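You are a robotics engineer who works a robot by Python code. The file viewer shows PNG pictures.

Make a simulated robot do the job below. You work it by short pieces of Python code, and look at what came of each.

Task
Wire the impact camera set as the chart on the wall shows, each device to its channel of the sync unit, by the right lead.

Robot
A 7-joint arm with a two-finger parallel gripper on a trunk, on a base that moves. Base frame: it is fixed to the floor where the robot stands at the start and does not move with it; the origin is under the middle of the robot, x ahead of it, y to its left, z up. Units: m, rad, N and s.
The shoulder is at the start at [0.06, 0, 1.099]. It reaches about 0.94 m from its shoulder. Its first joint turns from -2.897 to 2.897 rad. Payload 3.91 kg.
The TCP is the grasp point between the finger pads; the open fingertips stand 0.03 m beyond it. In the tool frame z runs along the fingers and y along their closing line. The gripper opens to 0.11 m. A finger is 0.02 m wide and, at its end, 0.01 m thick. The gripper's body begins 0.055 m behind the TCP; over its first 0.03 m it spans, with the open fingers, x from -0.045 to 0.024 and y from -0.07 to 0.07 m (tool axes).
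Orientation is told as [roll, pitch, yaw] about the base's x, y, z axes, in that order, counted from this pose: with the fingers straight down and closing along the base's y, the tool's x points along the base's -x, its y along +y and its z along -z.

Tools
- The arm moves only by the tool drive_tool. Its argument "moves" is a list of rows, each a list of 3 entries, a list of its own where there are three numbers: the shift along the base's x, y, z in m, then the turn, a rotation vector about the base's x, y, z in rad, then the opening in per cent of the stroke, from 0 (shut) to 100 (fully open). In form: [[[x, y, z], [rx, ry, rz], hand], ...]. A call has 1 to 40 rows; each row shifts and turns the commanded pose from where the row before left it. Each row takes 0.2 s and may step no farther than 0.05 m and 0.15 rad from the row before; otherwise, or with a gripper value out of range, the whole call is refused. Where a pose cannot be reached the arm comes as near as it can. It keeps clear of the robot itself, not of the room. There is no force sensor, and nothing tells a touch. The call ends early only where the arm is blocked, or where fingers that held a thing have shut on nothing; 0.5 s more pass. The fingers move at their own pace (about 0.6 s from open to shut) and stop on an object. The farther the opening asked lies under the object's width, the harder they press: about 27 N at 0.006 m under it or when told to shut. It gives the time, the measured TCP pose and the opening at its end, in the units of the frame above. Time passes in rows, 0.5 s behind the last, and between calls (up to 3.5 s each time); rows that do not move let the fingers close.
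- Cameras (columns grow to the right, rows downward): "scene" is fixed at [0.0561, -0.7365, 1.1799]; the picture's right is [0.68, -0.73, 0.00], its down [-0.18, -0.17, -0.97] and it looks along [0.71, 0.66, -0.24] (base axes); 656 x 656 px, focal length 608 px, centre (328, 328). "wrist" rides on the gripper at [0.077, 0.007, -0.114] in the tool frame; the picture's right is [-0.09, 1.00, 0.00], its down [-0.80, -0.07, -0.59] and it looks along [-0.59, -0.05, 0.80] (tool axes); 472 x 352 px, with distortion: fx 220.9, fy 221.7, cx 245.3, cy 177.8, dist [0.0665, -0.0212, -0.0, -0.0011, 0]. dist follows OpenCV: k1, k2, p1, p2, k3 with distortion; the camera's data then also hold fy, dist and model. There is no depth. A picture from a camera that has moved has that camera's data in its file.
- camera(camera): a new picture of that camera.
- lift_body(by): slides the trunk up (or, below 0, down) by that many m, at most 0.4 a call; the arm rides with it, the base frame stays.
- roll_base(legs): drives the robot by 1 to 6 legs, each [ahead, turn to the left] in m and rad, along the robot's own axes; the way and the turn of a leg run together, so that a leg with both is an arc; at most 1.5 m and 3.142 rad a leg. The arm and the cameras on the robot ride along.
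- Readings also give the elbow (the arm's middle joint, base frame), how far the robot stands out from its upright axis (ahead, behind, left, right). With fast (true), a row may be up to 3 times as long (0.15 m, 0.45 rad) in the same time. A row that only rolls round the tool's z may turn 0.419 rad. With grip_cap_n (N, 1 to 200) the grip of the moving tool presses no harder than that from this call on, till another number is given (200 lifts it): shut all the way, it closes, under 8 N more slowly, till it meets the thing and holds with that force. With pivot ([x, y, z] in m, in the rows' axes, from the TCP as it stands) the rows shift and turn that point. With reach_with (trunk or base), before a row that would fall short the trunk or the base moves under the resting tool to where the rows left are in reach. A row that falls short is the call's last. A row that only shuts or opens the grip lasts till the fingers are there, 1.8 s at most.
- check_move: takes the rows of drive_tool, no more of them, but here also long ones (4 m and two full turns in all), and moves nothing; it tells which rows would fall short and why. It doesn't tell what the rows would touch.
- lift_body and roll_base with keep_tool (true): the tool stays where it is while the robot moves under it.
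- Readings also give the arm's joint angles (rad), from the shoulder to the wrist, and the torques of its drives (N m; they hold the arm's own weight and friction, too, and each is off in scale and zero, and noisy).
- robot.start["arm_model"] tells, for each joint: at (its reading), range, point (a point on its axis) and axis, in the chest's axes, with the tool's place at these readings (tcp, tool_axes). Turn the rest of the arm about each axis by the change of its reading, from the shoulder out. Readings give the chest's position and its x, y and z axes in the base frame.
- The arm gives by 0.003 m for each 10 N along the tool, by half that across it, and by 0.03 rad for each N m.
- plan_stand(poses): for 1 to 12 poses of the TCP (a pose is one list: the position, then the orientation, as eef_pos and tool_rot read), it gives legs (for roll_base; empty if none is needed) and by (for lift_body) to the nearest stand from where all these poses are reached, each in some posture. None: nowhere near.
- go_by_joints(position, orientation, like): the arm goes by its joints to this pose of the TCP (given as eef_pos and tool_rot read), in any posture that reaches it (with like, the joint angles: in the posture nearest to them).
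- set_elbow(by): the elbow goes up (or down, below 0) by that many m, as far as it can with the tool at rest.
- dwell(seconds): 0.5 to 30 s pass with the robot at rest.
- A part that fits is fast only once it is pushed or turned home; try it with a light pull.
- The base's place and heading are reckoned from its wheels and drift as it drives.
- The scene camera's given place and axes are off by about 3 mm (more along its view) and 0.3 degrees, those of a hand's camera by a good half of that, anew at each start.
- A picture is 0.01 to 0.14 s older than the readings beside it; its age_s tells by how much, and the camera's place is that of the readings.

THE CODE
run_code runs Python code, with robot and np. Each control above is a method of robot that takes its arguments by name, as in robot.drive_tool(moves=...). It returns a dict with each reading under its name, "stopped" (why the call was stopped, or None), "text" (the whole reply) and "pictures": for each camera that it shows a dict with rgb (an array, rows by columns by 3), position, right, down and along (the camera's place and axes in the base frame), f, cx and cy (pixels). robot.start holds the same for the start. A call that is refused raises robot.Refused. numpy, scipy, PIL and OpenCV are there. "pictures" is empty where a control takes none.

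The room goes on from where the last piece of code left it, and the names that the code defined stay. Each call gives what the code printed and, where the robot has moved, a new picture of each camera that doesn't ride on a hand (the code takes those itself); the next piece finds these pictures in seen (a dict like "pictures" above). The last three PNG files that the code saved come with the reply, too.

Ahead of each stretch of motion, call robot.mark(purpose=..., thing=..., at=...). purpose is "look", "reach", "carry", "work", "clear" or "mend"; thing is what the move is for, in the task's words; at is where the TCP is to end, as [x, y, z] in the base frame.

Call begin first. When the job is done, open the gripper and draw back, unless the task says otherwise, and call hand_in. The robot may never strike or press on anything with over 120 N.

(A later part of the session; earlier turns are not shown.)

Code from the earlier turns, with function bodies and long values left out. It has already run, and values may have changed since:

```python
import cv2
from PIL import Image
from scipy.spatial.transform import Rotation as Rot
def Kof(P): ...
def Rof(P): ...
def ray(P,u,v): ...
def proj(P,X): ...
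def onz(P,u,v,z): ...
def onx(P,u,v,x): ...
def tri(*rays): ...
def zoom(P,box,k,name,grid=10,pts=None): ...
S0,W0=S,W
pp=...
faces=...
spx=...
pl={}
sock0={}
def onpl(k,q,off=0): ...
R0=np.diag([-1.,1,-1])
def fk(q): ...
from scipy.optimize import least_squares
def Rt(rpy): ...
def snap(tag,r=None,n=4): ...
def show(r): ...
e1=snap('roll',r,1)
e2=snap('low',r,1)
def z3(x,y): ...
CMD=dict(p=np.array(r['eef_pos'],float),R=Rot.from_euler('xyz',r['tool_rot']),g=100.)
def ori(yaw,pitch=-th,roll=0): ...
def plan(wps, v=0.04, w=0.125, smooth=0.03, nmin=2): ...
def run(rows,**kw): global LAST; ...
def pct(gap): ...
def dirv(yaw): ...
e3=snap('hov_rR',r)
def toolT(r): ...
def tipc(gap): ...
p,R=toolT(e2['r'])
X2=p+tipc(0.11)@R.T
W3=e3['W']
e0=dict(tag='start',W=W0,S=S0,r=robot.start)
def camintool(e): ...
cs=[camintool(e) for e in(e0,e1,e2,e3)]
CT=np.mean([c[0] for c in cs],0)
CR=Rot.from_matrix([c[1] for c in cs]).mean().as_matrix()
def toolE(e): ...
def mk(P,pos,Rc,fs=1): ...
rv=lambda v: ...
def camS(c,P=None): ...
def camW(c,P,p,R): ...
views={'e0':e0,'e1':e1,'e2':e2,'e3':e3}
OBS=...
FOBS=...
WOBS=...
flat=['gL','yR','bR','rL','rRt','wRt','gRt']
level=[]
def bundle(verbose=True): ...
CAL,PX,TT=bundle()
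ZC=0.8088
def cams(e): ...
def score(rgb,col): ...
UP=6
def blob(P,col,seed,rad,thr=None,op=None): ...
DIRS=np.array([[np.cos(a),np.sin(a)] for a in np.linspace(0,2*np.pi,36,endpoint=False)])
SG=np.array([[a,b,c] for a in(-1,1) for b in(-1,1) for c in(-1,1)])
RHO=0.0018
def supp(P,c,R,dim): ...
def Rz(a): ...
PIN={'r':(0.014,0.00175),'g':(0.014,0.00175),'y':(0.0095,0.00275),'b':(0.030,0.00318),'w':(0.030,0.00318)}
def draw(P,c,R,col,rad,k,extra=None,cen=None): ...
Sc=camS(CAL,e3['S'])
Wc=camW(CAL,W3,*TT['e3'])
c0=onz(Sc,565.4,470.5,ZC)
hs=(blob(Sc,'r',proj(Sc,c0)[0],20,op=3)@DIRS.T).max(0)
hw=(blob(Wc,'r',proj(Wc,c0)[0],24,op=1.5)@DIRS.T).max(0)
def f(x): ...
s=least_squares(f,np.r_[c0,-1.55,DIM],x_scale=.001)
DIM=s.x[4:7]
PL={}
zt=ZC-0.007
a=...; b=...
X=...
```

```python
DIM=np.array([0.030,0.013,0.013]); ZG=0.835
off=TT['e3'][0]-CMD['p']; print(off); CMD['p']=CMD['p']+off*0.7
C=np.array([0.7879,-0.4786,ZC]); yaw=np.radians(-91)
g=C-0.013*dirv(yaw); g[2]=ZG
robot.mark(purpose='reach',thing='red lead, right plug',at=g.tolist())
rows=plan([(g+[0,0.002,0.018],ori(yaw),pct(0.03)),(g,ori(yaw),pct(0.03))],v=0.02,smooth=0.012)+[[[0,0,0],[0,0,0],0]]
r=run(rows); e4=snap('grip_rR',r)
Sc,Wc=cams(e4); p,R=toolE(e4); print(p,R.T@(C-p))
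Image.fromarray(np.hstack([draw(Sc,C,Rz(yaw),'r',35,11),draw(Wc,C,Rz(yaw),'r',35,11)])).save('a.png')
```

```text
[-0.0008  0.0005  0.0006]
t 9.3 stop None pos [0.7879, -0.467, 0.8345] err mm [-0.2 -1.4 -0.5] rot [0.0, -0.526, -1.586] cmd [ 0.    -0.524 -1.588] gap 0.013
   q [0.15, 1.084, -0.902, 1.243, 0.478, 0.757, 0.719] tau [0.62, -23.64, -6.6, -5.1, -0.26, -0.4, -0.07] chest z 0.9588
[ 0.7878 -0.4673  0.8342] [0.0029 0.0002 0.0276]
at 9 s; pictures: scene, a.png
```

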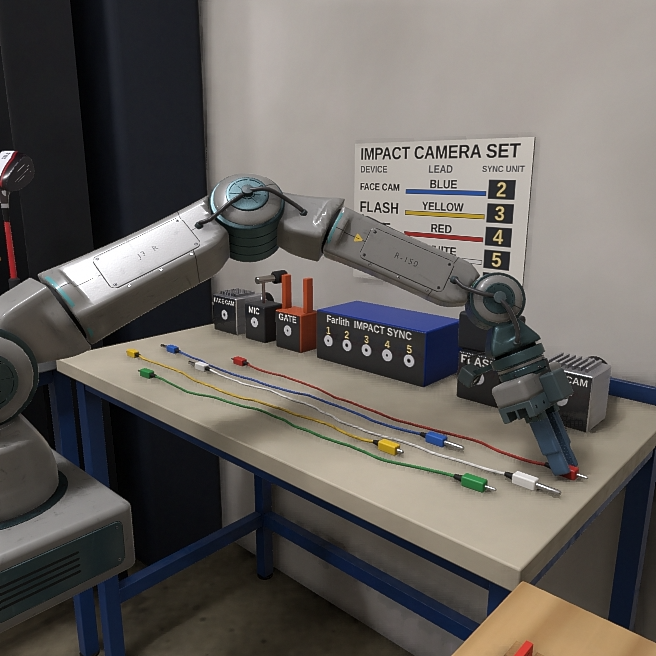

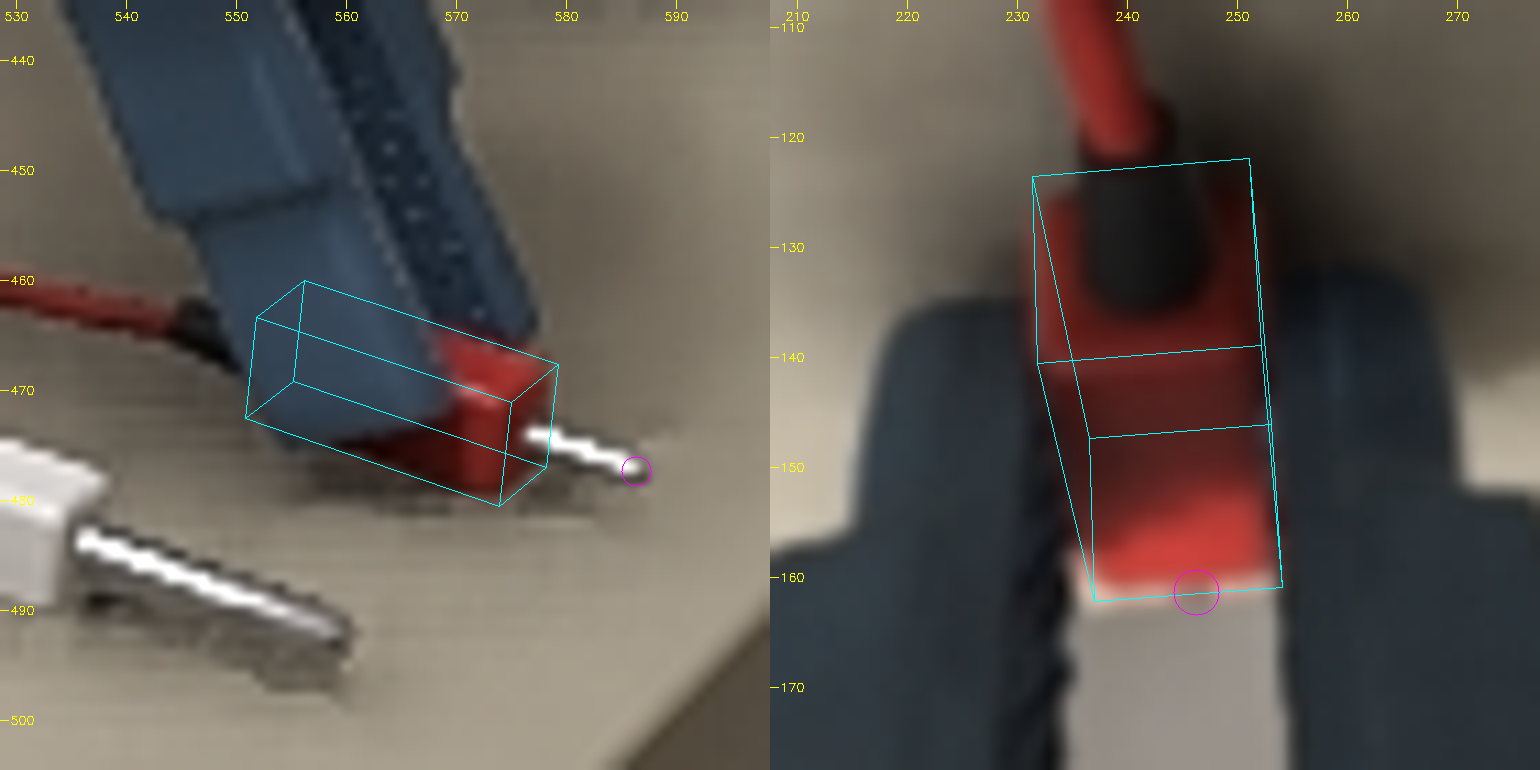

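```python
HOLD=dict(c=R.T@(C-p),R=R.T@Rz(yaw),col='r')
robot.mark(purpose='carry',thing='red lead to sync unit channel 4',at=[0.882,-0.075,0.87])
rows=plan([([0.795,-0.46,0.885],ori(np.radians(-85)),0),([0.84,-0.26,0.895],ori(np.radians(-40)),0),([0.862,-0.09,0.878],ori(np.radians(-2)),0),([0.882,-0.0749,0.8696],ori(0.005),0)],v=0.035)
print(len(rows),robot.check_move(moves=rows)['text'])
r=run(rows); e5=snap('pre_4',r)
Sc,Wc=cams(e5); p,R=toolE(e5); sp=np.array(list(sock0.values()))
zoom(Wc,(0,0,472,240),3,'a.png',20,proj(Wc,sp[2:9]))
Image.fromarray(np.hstack([draw(Sc,p+R@HOLD['c'],R@HOLD['R'],'r',35,11,proj(Sc,sp)),draw(Wc,p+R@HOLD['c'],R@HOLD['R'],'r',35,11,proj(Wc,sp[2:9]),cen=sock0['4']-[.02,0,0])])).save('b.png')
```

```text
16 every row is in reach
t 13.1 stop None pos [0.8829, -0.0752, 0.8684] err mm [ 0.9 -0.3 -1.2] rot [-0.002, -0.524, 0.009] cmd [-0.    -0.524  0.005] gap 0.0129
   q [0.084, 0.569, -0.084, 1.759, 0.394, 0.316, -0.497] tau [0.54, -19.66, -0.26, -6.62, 0.06, -0.48, -0.06] chest z 0.9593
at 13 s; pictures: scene, a.png, b.png
```

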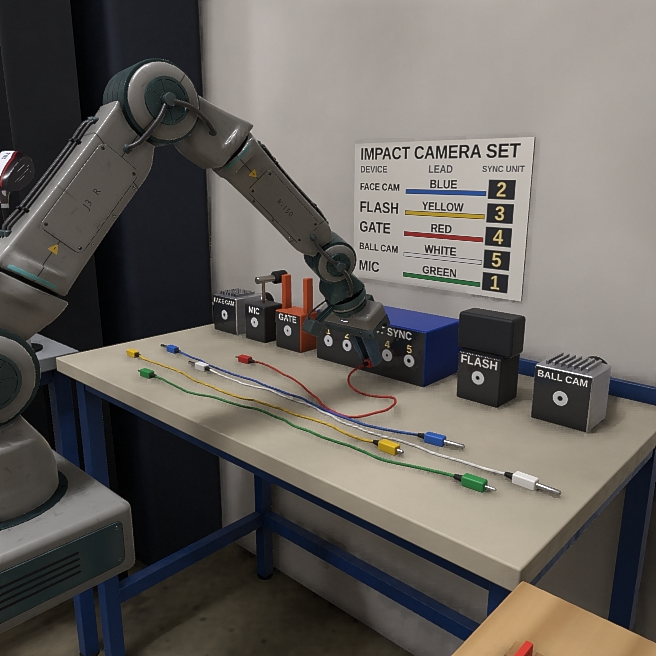

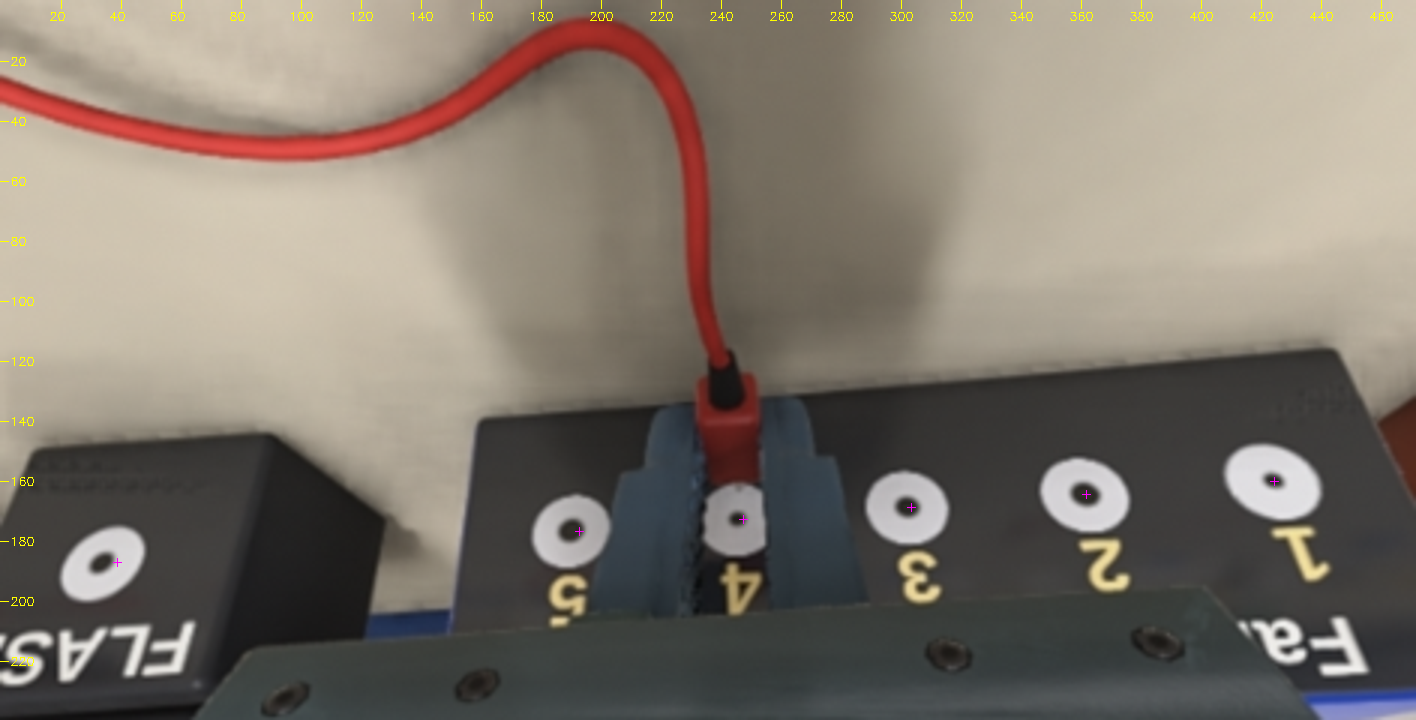

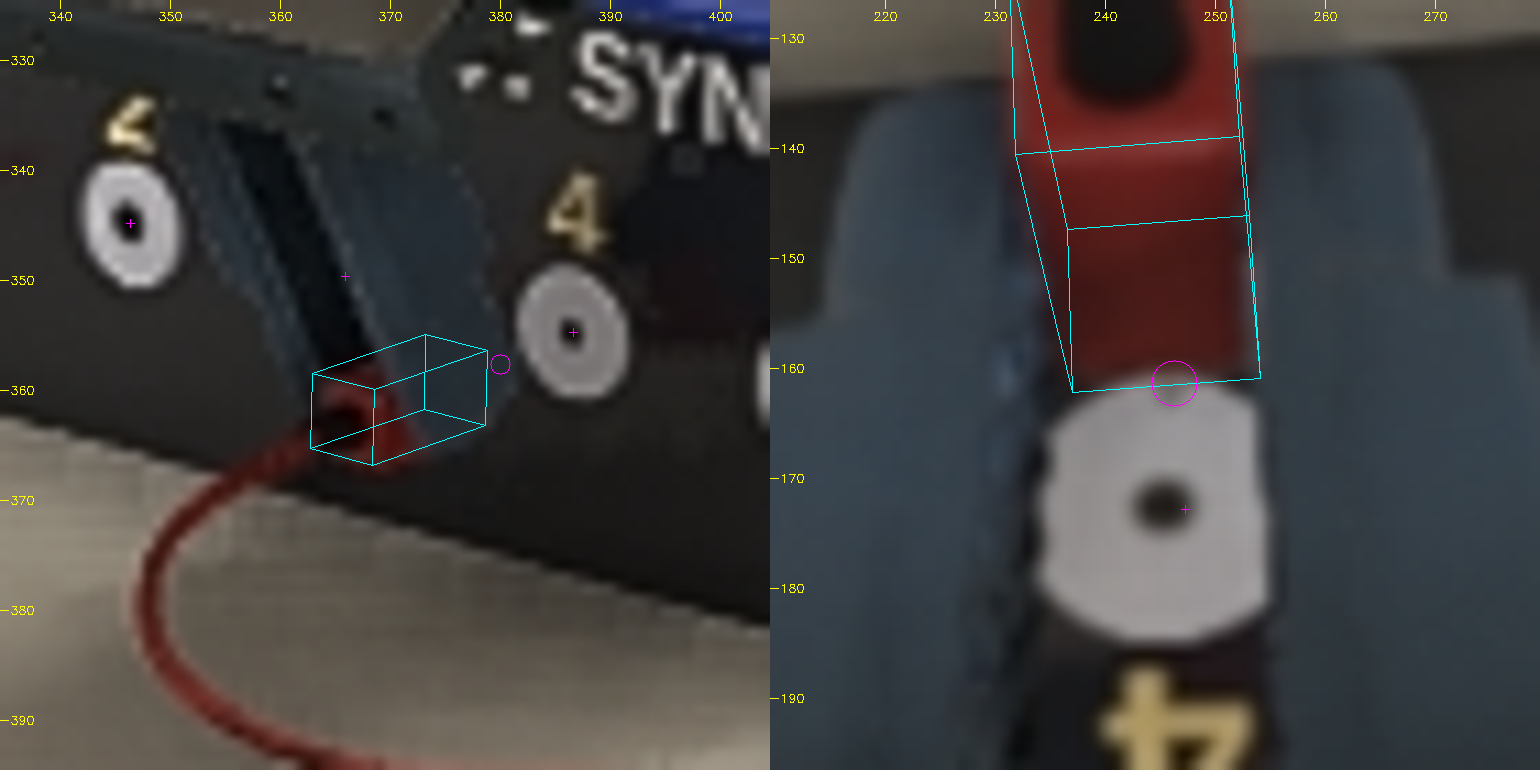

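```python
def hole(P,q,rad):
    g=P['rgb'].astype(np.float32)@np.array([.3,.59,.11],np.float32); q=np.array(q,float)
    d=np.arange(-rad,rad+.01,.25); X,Y=np.meshgrid(d,d); rr=np.hypot(X,Y)
    for it in range(12):
        v=cv2.remap(g,(X+q[0]).astype(np.float32),(Y+q[1]).astype(np.float32),cv2.INTER_CUBIC)
        hi=np.median(v[(rr>rad*.8)&(rr<=rad)]); lo=v[rr<rad*.8].min(); w=np.clip(lo+.7*(hi-lo)-v,0,None)*(rr<rad*.9)
        q=q+[(w*X).sum()/w.sum(),(w*Y).sum()/w.sum()]
    return q
SP={}
for k,q in spx.items():
    ims=[e3['S'],e4['S']] if k not in('ball','flash') else [e5['S'],e2['S']]
    SP[k]=np.mean([hole(I,q,{'face':2.2,'mic':2.3,'gate':2.5,'flash':4,'ball':4.5}.get(k,3)) for I in ims],0); print(k,SP[k])
views['e5']=e5
for k,q in {'flash':(33.3,187),'5':(189.7,176.2),'4':(245.3,172.5),'3':(302,168.5),'2':(361.2,164),'1':(424,159.8)}.items():
    h=hole(e5['W'],q,7); print(k,h); OBS+=[('s'+k,'S',SP[k]),('s'+k,'e5',h)]; level.append('s'+k)
CAL,PX,TT=bundle()
p,R=TT['e5']; print('tool',p,toolE(e5)[0],Rot.from_matrix(R@R0).as_euler('xyz'))
a=zoom(e5['W'],(220,110,270,190),12,None); b=zoom(e4['W'],(220,110,270,190),12,None)
Image.fromarray((255*(np.hstack([a,b])/255)**.7).astype(np.uint8)).save('a.png')
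```

```text
face [223.8338 314.2729]
mic [253.8839 321.7762]
gate [287.0449 330.0936]
1 [327.6884 340.2214]
2 [346.2028 344.7785]
3 [365.7659 349.6793]
4 [386.4377 354.7813]
5 [408.2808 360.2848]
flash [477.0926 377.4075]
ball [559.5551 397.9394]
flash [ 33.4283 187.1582]
5 [190.0019 176.3198]
4 [245.2968 172.5375]
3 [301.9613 168.504 ]
2 [361.3005 164.2883]
1 [424.0609 159.711 ]
cost 8.13632911020037 n 55 c [ 0.004   0.0028  0.006   0.0042  0.0004  0.0047 -0.0005  0.001   0.0022  0.0012  0.0006 -0.0015  0.0002  0.002  -0.0004  0.0014 -0.0003] 
sd [0.0018 0.0019 0.0023 0.0017 0.0019 0.0017 0.0006 0.0004 0.0011 0.0023 0.0022 0.0018 0.0019 0.0034 0.0009 0.0005 0.0002]
[-0.1  0.1 -0.1  0.2  0.2  0.3 -0.2 -0.3  0.5  0.1  0.2  0.1  0.3 -0.2 -0.2 -0.1 -0.2  0.1 -0.8  0.1 -0.   0.7 -0.6 -0.1  0.4 -0.2 -0.6  0.4  0.3  0.5  0.4
 -0.3 -0.2 -0.2  0.4 -0.2 -0.2 -0.1  0.1  0.1  0.  -0.2 -0.1 -0.1 -0.   0.1 -0.1  0.  -0.   0.1 -0.1 -0.1 -0.   0.  -0.  -0.  -0.   0.   0.2 -0.   0.1 -0.
  0.8  0.1 -0.4  0.2  0.6 -0.6 -1.   0.1  0.3 -0.1  0.2 -0.3  0.3  0.7 -0.1 -0.1 -0.3 -0.1  0.  -0.1  0.1 -0.3]
bR [ 0.7547 -0.3067  0.8088] [0.0012 0.0009 0.0011]
corner [ 0.5692 -0.5244  0.8001] [0.001  0.0009 0.0013]
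gL [0.6296 0.2525 0.8088] [0.002  0.0034 0.0011]
gRt [ 0.6833 -0.4367  0.8088] [0.0007 0.0007 0.001 ]
rL [0.7991 0.186  0.8088] [0.0019 0.0026 0.0011]
rRt [ 0.7872 -0.5062  0.8087] [0.0006 0.0008 0.001 ]
s1 [0.9369 0.0719 0.8452] [0.0021 0.0017 0.0012]
s2 [0.9373 0.0227 0.8452] [0.002  0.0012 0.0012]
s3 [ 0.9377 -0.0269  0.8452] [0.0017 0.0008 0.0012]
s4 [ 0.938  -0.0766  0.8452] [0.0015 0.0006 0.0011]
s5 [ 0.9382 -0.1262  0.8451] [0.0013 0.0006 0.0011]
sflash [ 0.9386 -0.2659  0.8453] [0.001  0.0008 0.0011]
wRt [ 0.7281 -0.4952  0.8088] [0.0006 0.0008 0.001 ]
yR [ 0.6882 -0.2731  0.8089] [0.0009 0.0007 0.0011]
tool [ 0.8827 -0.075   0.8683] [ 0.8827 -0.075   0.8684] [-0.0017 -0.524   0.0093]
at 13 s; pictures: a.png
```

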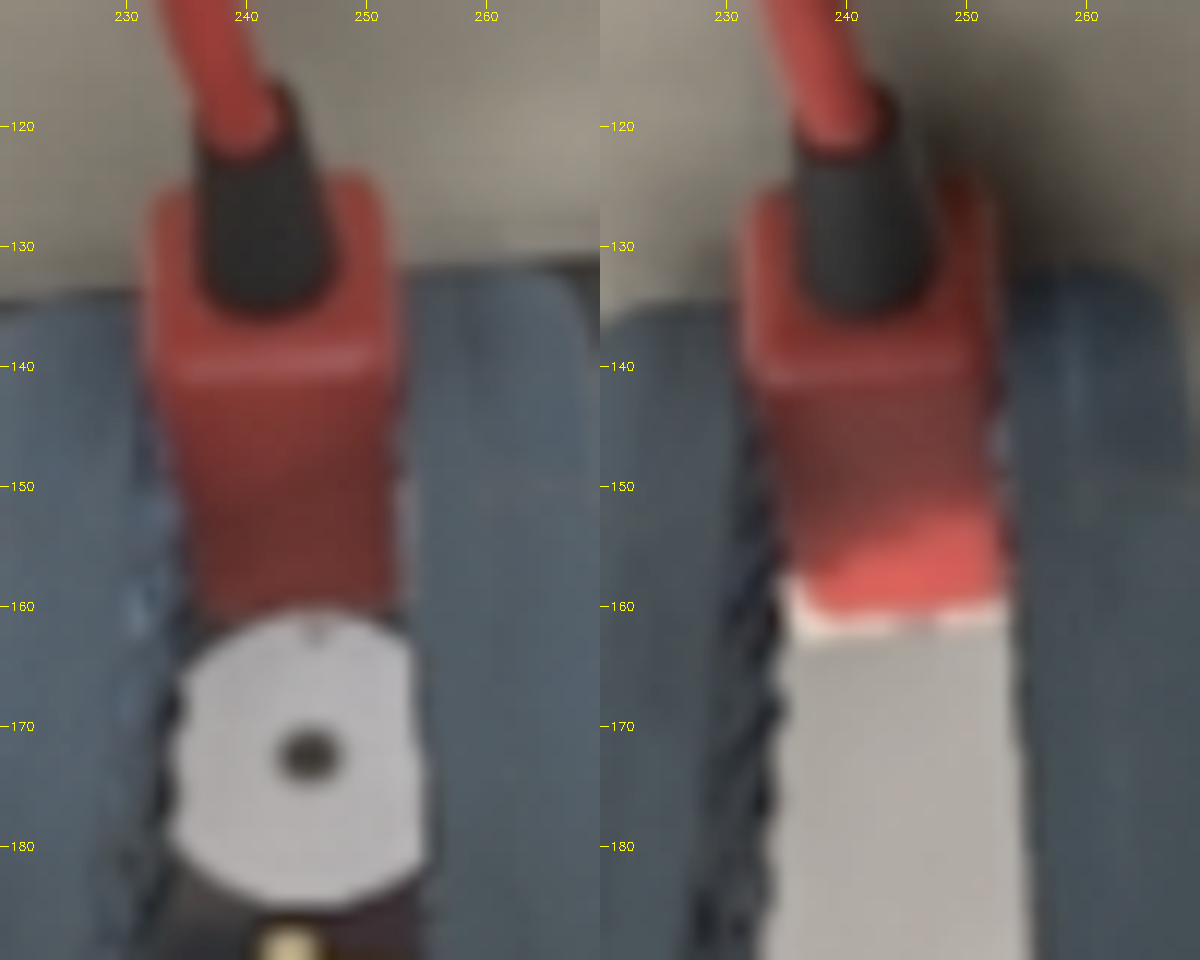

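```python
SOCK={k[1:]:v for k,v in PX.items() if k[0]=='s'}
YN=0.007; NRM=dirv(YN)
Ct=camW(CAL,W0,np.zeros(3),np.eye(3))
def tiptool(): 
    L,pr=PIN[HOLD['col']]; return HOLD['c']+HOLD['R'][:,0]*(0.015+L-pr)
print(proj(Ct,tiptool()),tiptool())
HOLD['c'][1]-=0.0003
tip=p+R@tiptool()+NRM*0.00175; d=SOCK['4']-NRM*0.005-tip; print(tip,d)
robot.mark(purpose='carry',thing='red lead to sync unit channel 4',at=(p+d).tolist())
r=run(plan([(CMD['p']+d,CMD['R'],0)],v=0.012)); e6=snap('pre2_4',r)
Sc,Wc=cams(e6); p,R=toolE(e6)
L,pr=PIN['r']; ax=[tiptool()+HOLD['R'][:,0]*(pr+s) for s in(-pr,0.005)]
print(proj(Ct,ax),proj(Wc,SOCK['4']),p)
for k in '1235': print(k,proj(Wc,SOCK[k]),hole(Wc,proj(Wc,SOCK[k])[0],7))
a=zoom(Wc,(220,135,270,190),16,None,10,proj(Ct,ax)); b=zoom(Sc,(350,325,405,380),16,None,10)
Image.fromarray((255*(np.hstack([a,b])/255)**.7).astype(np.uint8)).save('a.png')
```

```text
[[246.2265 161.3258]] [-0.0206  0.0001  0.0413]
[ 0.923  -0.0748  0.8429] [ 0.0101 -0.0018  0.0023]
t 14.0 stop None pos [0.8931, -0.0769, 0.8699] err mm [ 1.  -0.2 -2. ] rot [-0.002, -0.524, 0.009] cmd [-0.    -0.524  0.005] gap 0.0129
   q [0.075, 0.592, -0.096, 1.714, 0.387, 0.34, -0.485] tau [0.25, -19.67, -0.84, -6.84, 0.06, -0.51, -0.01] chest z 0.9593
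[[245.8629 161.3533]
 [246.4385 165.0197]] [[246.2925 165.4293]] [ 0.893  -0.0766  0.8702]
1 [[434.5261 151.3021]] [434.9227 150.8263]
2 [[368.2031 156.3984]] [368.3975 155.9081]
3 [[305.7061 161.0542]] [305.7577 160.5204]
5 [[188.4339 169.4548]] [187.9117 168.969 ]
at 14 s; pictures: scene, a.png
```

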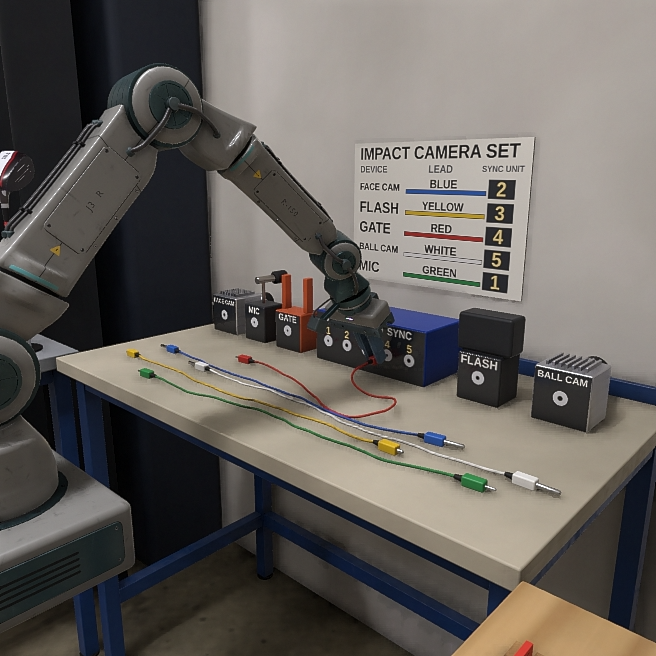

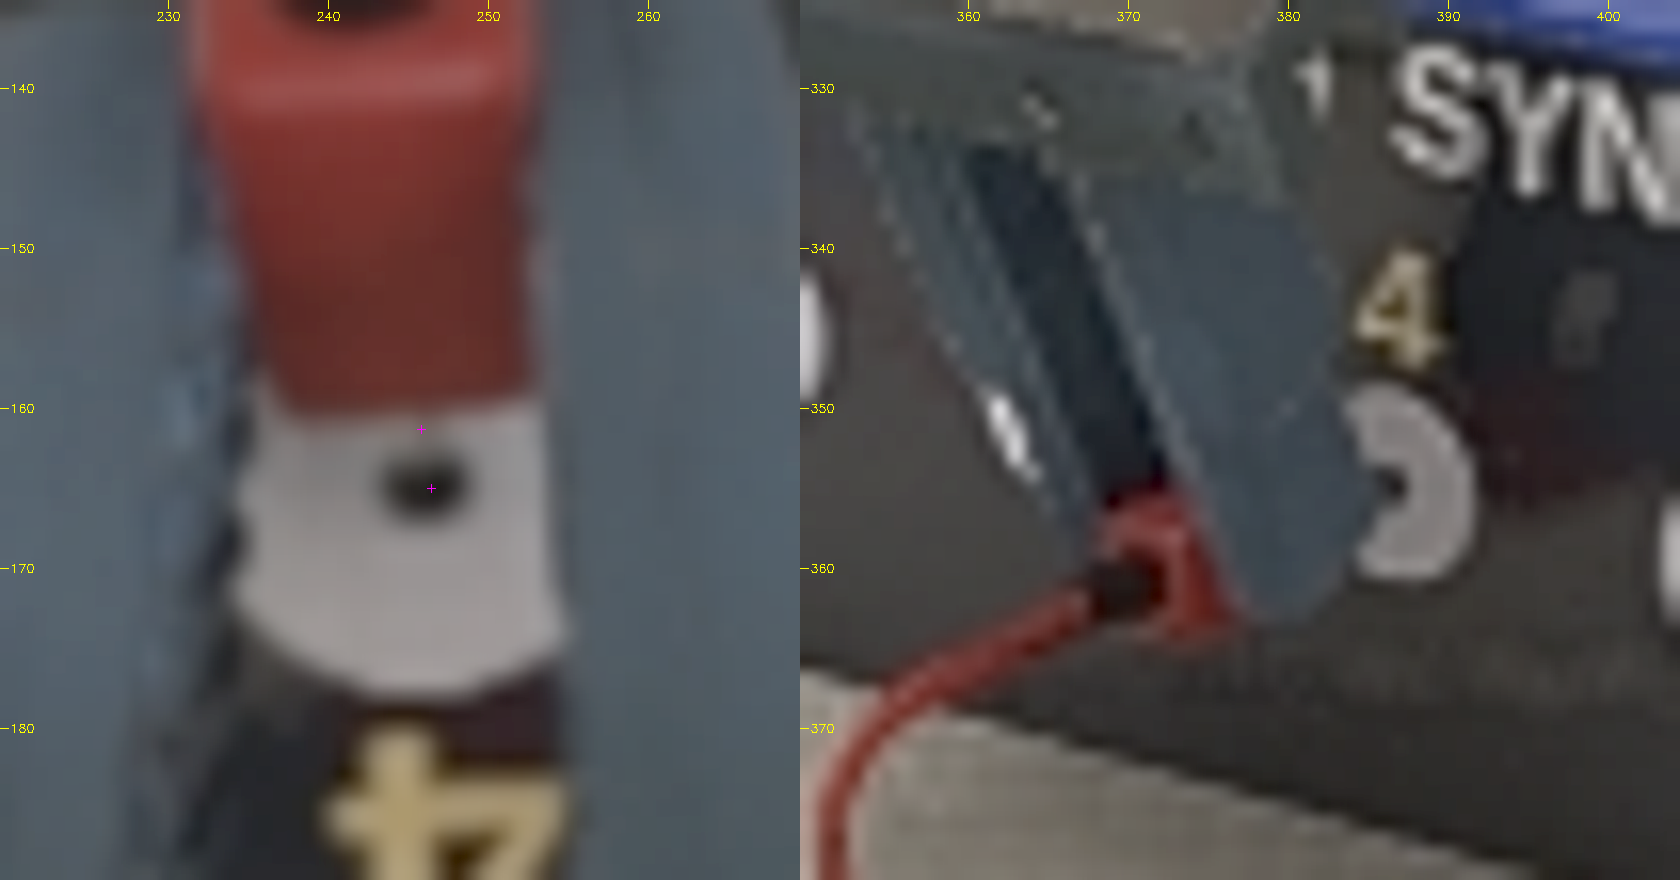

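```python
robot.mark(purpose='work',thing='red plug into sync unit channel 4',at=(p+NRM*0.019).tolist())
r=run(plan([(CMD['p']+NRM*0.0215,CMD['R'],0)],v=0.005)); e7=snap('in_4',r)
def after(e,ks,key):
    Sc,Wc=cams(e); p,R=toolE(e)
    print('tool',p,'plug face to socket mm',((SOCK[key]-(p+R@(HOLD['c']+HOLD['R'][:,0]*.015)))*1e3).round(1))
    for k in ks: print(k,proj(Wc,SOCK[k]),hole(Wc,proj(Wc,SOCK[k])[0],7),'scene shift',(hole(Sc,SP[k],3)-SP[k]).round(2))
    u=SP[key].astype(int)
    a=zoom(Wc,(205,110,285,190),10,None,10); b=zoom(Sc,(u[0]-45,u[1]-45,u[0]+35,u[1]+35),10,None,10)
    Image.fromarray((255*(np.hstack([a,b])/255)**.7).astype(np.uint8)).save('a.png')
after(e7,'15','4')
```

```text
t 15.6 stop None pos [0.91, -0.0768, 0.872] err mm [-3.5 -0.3  0.1] rot [-0.002, -0.516, 0.007] cmd [-0.    -0.524  0.005] gap 0.0129
   q [0.058, 0.632, -0.117, 1.637, 0.374, 0.391, -0.457] tau [0.29, -19.8, -0.63, -10.51, 0.24, -2.1, 0.02] chest z 0.9572
tool [ 0.9102 -0.0769  0.8724] plug face to socket mm [ 1.8  0.3 -1.6]
1 [[450.9513 136.6771]] [450.8731 137.4797] scene shift [0.   0.01]
5 [[182.3238 157.9298]] [181.7862 158.3989] scene shift [-0.02 -0.03]
at 16 s; pictures: scene, a.png
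```

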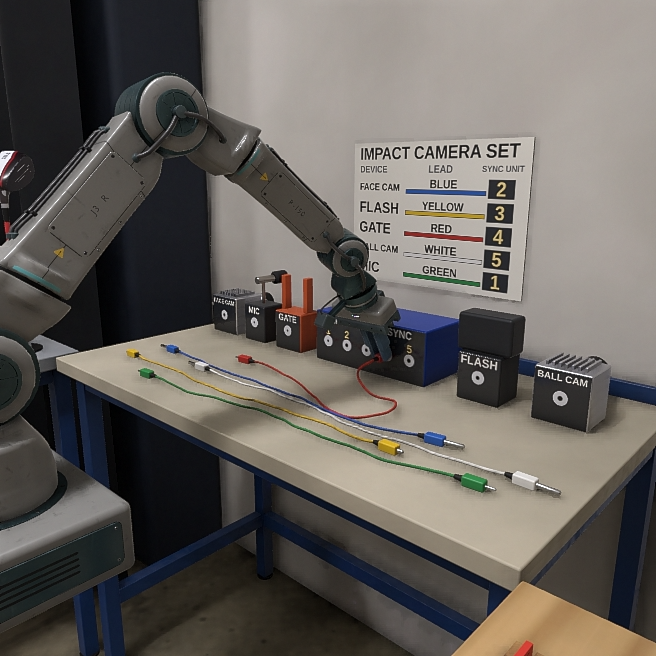

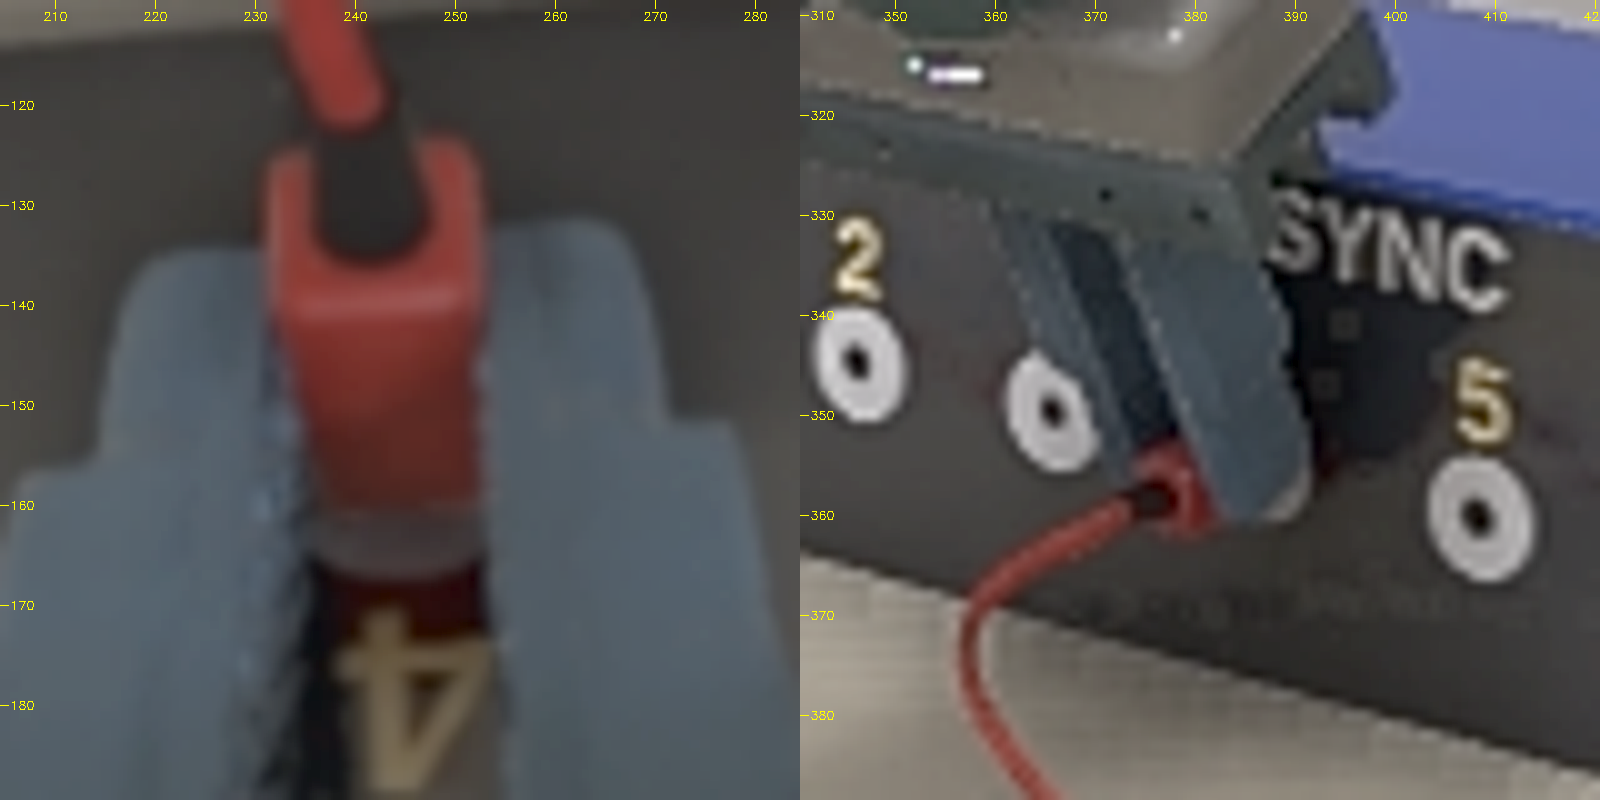

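```python
def jac(q,pt):
    q=np.array(q,float); p0,R0_=fk(q); J=np.zeros((3,7))
    for i in range(7):
        dq=q.copy(); dq[i]+=1e-5; p1,R1=fk(dq); J[:,i]=((p1+R1@pt)-(p0+R0_@pt))/1e-5
    return J
def force(r,r0):
    J=jac(r['joint angles'],HOLD['c']); dt=np.array(r['joint torques'])-r0['joint torques']; w=1/np.array([.4,.8,.4,.3,.1,.1,.1])
    return np.linalg.lstsq(J.T*w[:,None],dt*w,rcond=None)[0].round(1)
print('F',force(e7['r'],e6['r']))
r=run(plan([(CMD['p']+NRM*0.004,CMD['R'],0)],v=0.003)); e8=snap('in2_4',r)
print('F',force(r,e6['r'])); after(e8,'15','4')
```

```text
F [ 8.6 -0.8 -0.3]
t 16.5 stop None pos [0.9102, -0.0768, 0.8722] err mm [-7.3 -0.3  0.3] rot [0.0, -0.508, 0.009] cmd [-0.    -0.524  0.005] gap 0.0129
   q [0.052, 0.635, -0.124, 1.627, 0.37, 0.403, -0.45] tau [-0.31, -20.27, -0.31, -14.4, 0.5, -3.97, -0.02] chest z 0.959
F [18.9 -1.3 -0.9]
tool [ 0.9108 -0.077   0.8724] plug face to socket mm [ 1.3  0.3 -1.3]
1 [[451.4336 136.5752]] [450.9298 137.1604] scene shift [-0.    0.02]
5 [[182.1707 157.8948]] [181.8158 158.3786] scene shift [-0.01 -0.01]
at 17 s; pictures: scene, a.png
```

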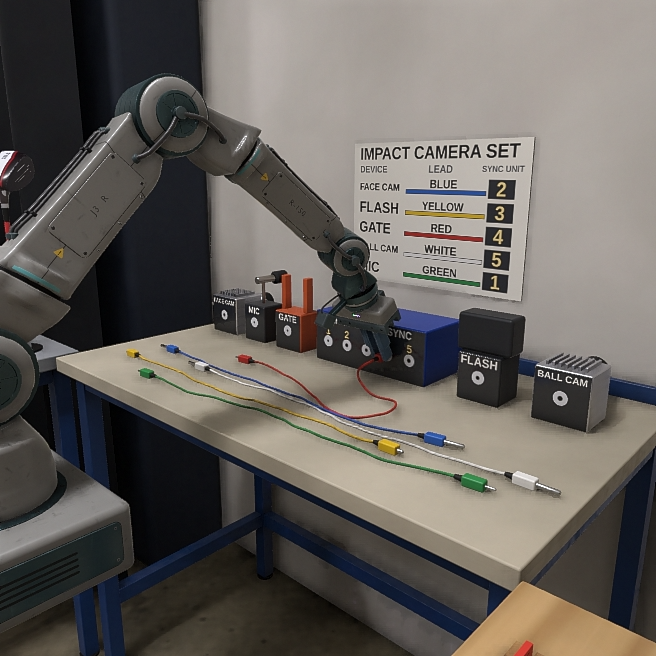

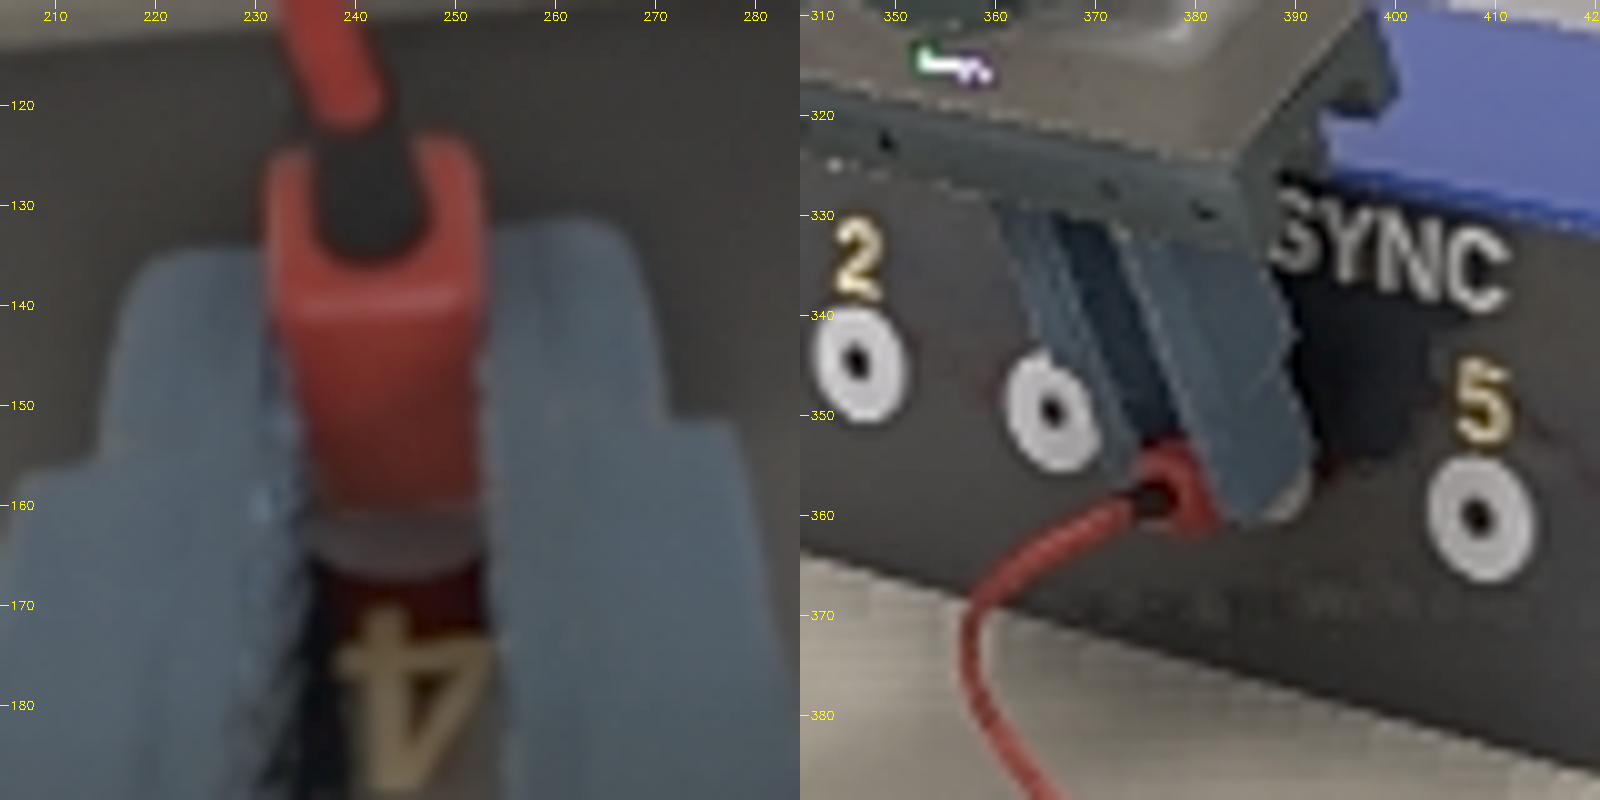

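```python
robot.mark(purpose='work',thing='light pull on red plug in channel 4',at=[0.909,-0.077,0.872])
r=run(plan([(CMD['p']-NRM*0.0092,CMD['R'],0)],v=0.005)); e9=snap('pull_4',r)
print('F',force(r,e6['r'])); after(e9,'15','4')
```

```text
t 17.5 stop None pos [0.9098, -0.0767, 0.8717] err mm [ 1.5 -0.1 -0.2] rot [-0.004, -0.523, 0.009] cmd [-0.    -0.524  0.005] gap 0.0129
   q [0.061, 0.625, -0.112, 1.649, 0.375, 0.374, -0.461] tau [-0.48, -20.56, -0.52, -6.64, 0.13, -0.21, -0.02] chest z 0.9588
F [-2.   1.1  1.6]
tool [ 0.91   -0.0763  0.8714] plug face to socket mm [ 1.8 -0.2 -0.8]
1 [[450.9485 137.7535]] [451.2275 137.586 ] scene shift [-0.    0.01]
5 [[181.6826 158.8121]] [181.8655 158.4217] scene shift [-0.01 -0.03]
at 18 s; pictures: scene, a.png
```

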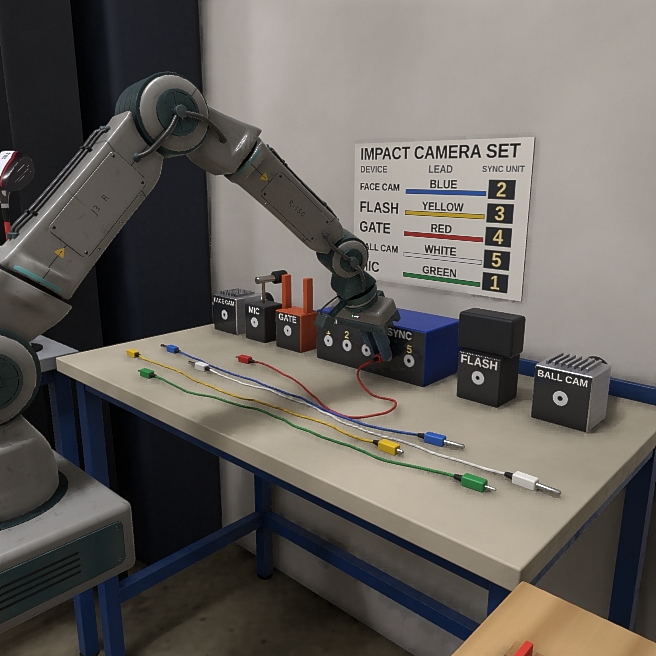

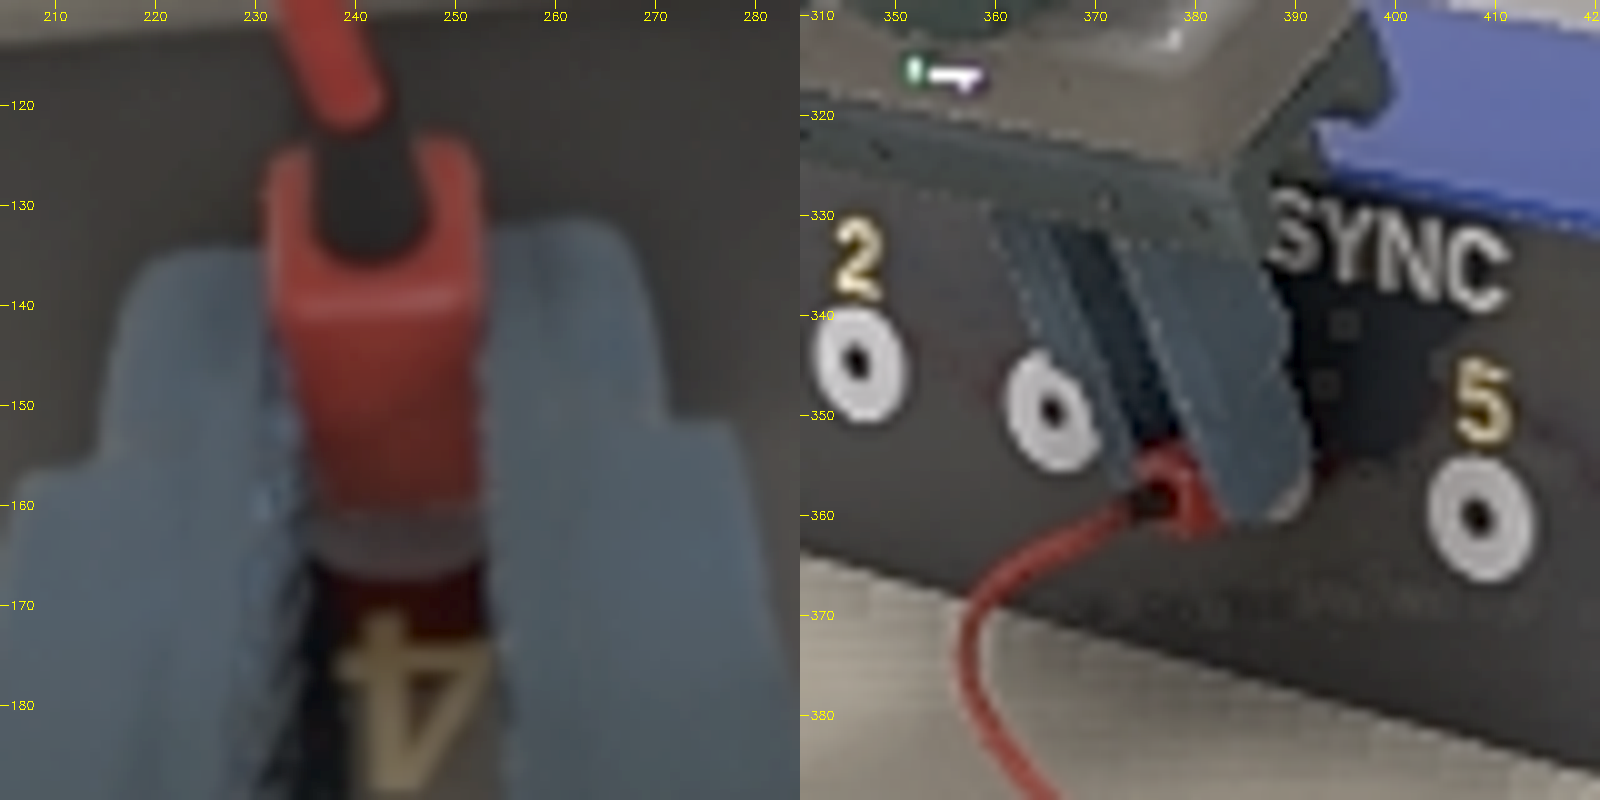

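```python
r=run([[(-NRM*0.0011).tolist(),[0,0,0],0]]); e9=snap('pull_4',r)
print('F',force(r,e6['r'])); after(e9,'15','4')
Sc,Wc=cams(e9)
zoom(Sc,(150,330,290,400),10,'b.png')
```

```text
t 17.8 stop None pos [0.9097, -0.0767, 0.8716] err mm [ 2.5 -0.1 -0.3] rot [-0.002, -0.526, 0.009] cmd [-0.    -0.524  0.005] gap 0.0129
   q [0.063, 0.623, -0.11, 1.653, 0.377, 0.368, -0.463] tau [0.61, -20.16, -0.8, -5.65, 0.0, 0.23, -0.05] chest z 0.9588
F [-4.7  0.4  1.7]
tool [ 0.9098 -0.0763  0.8714] plug face to socket mm [ 2.  -0.2 -0.8]
1 [[450.6501 137.766 ]] [451.3287 137.6877] scene shift [0.01 0.  ]
5 [[181.7186 158.8301]] [181.8711 158.4343] scene shift [-0.02 -0.02]
at 18 s; pictures: scene, a.png, b.png
```

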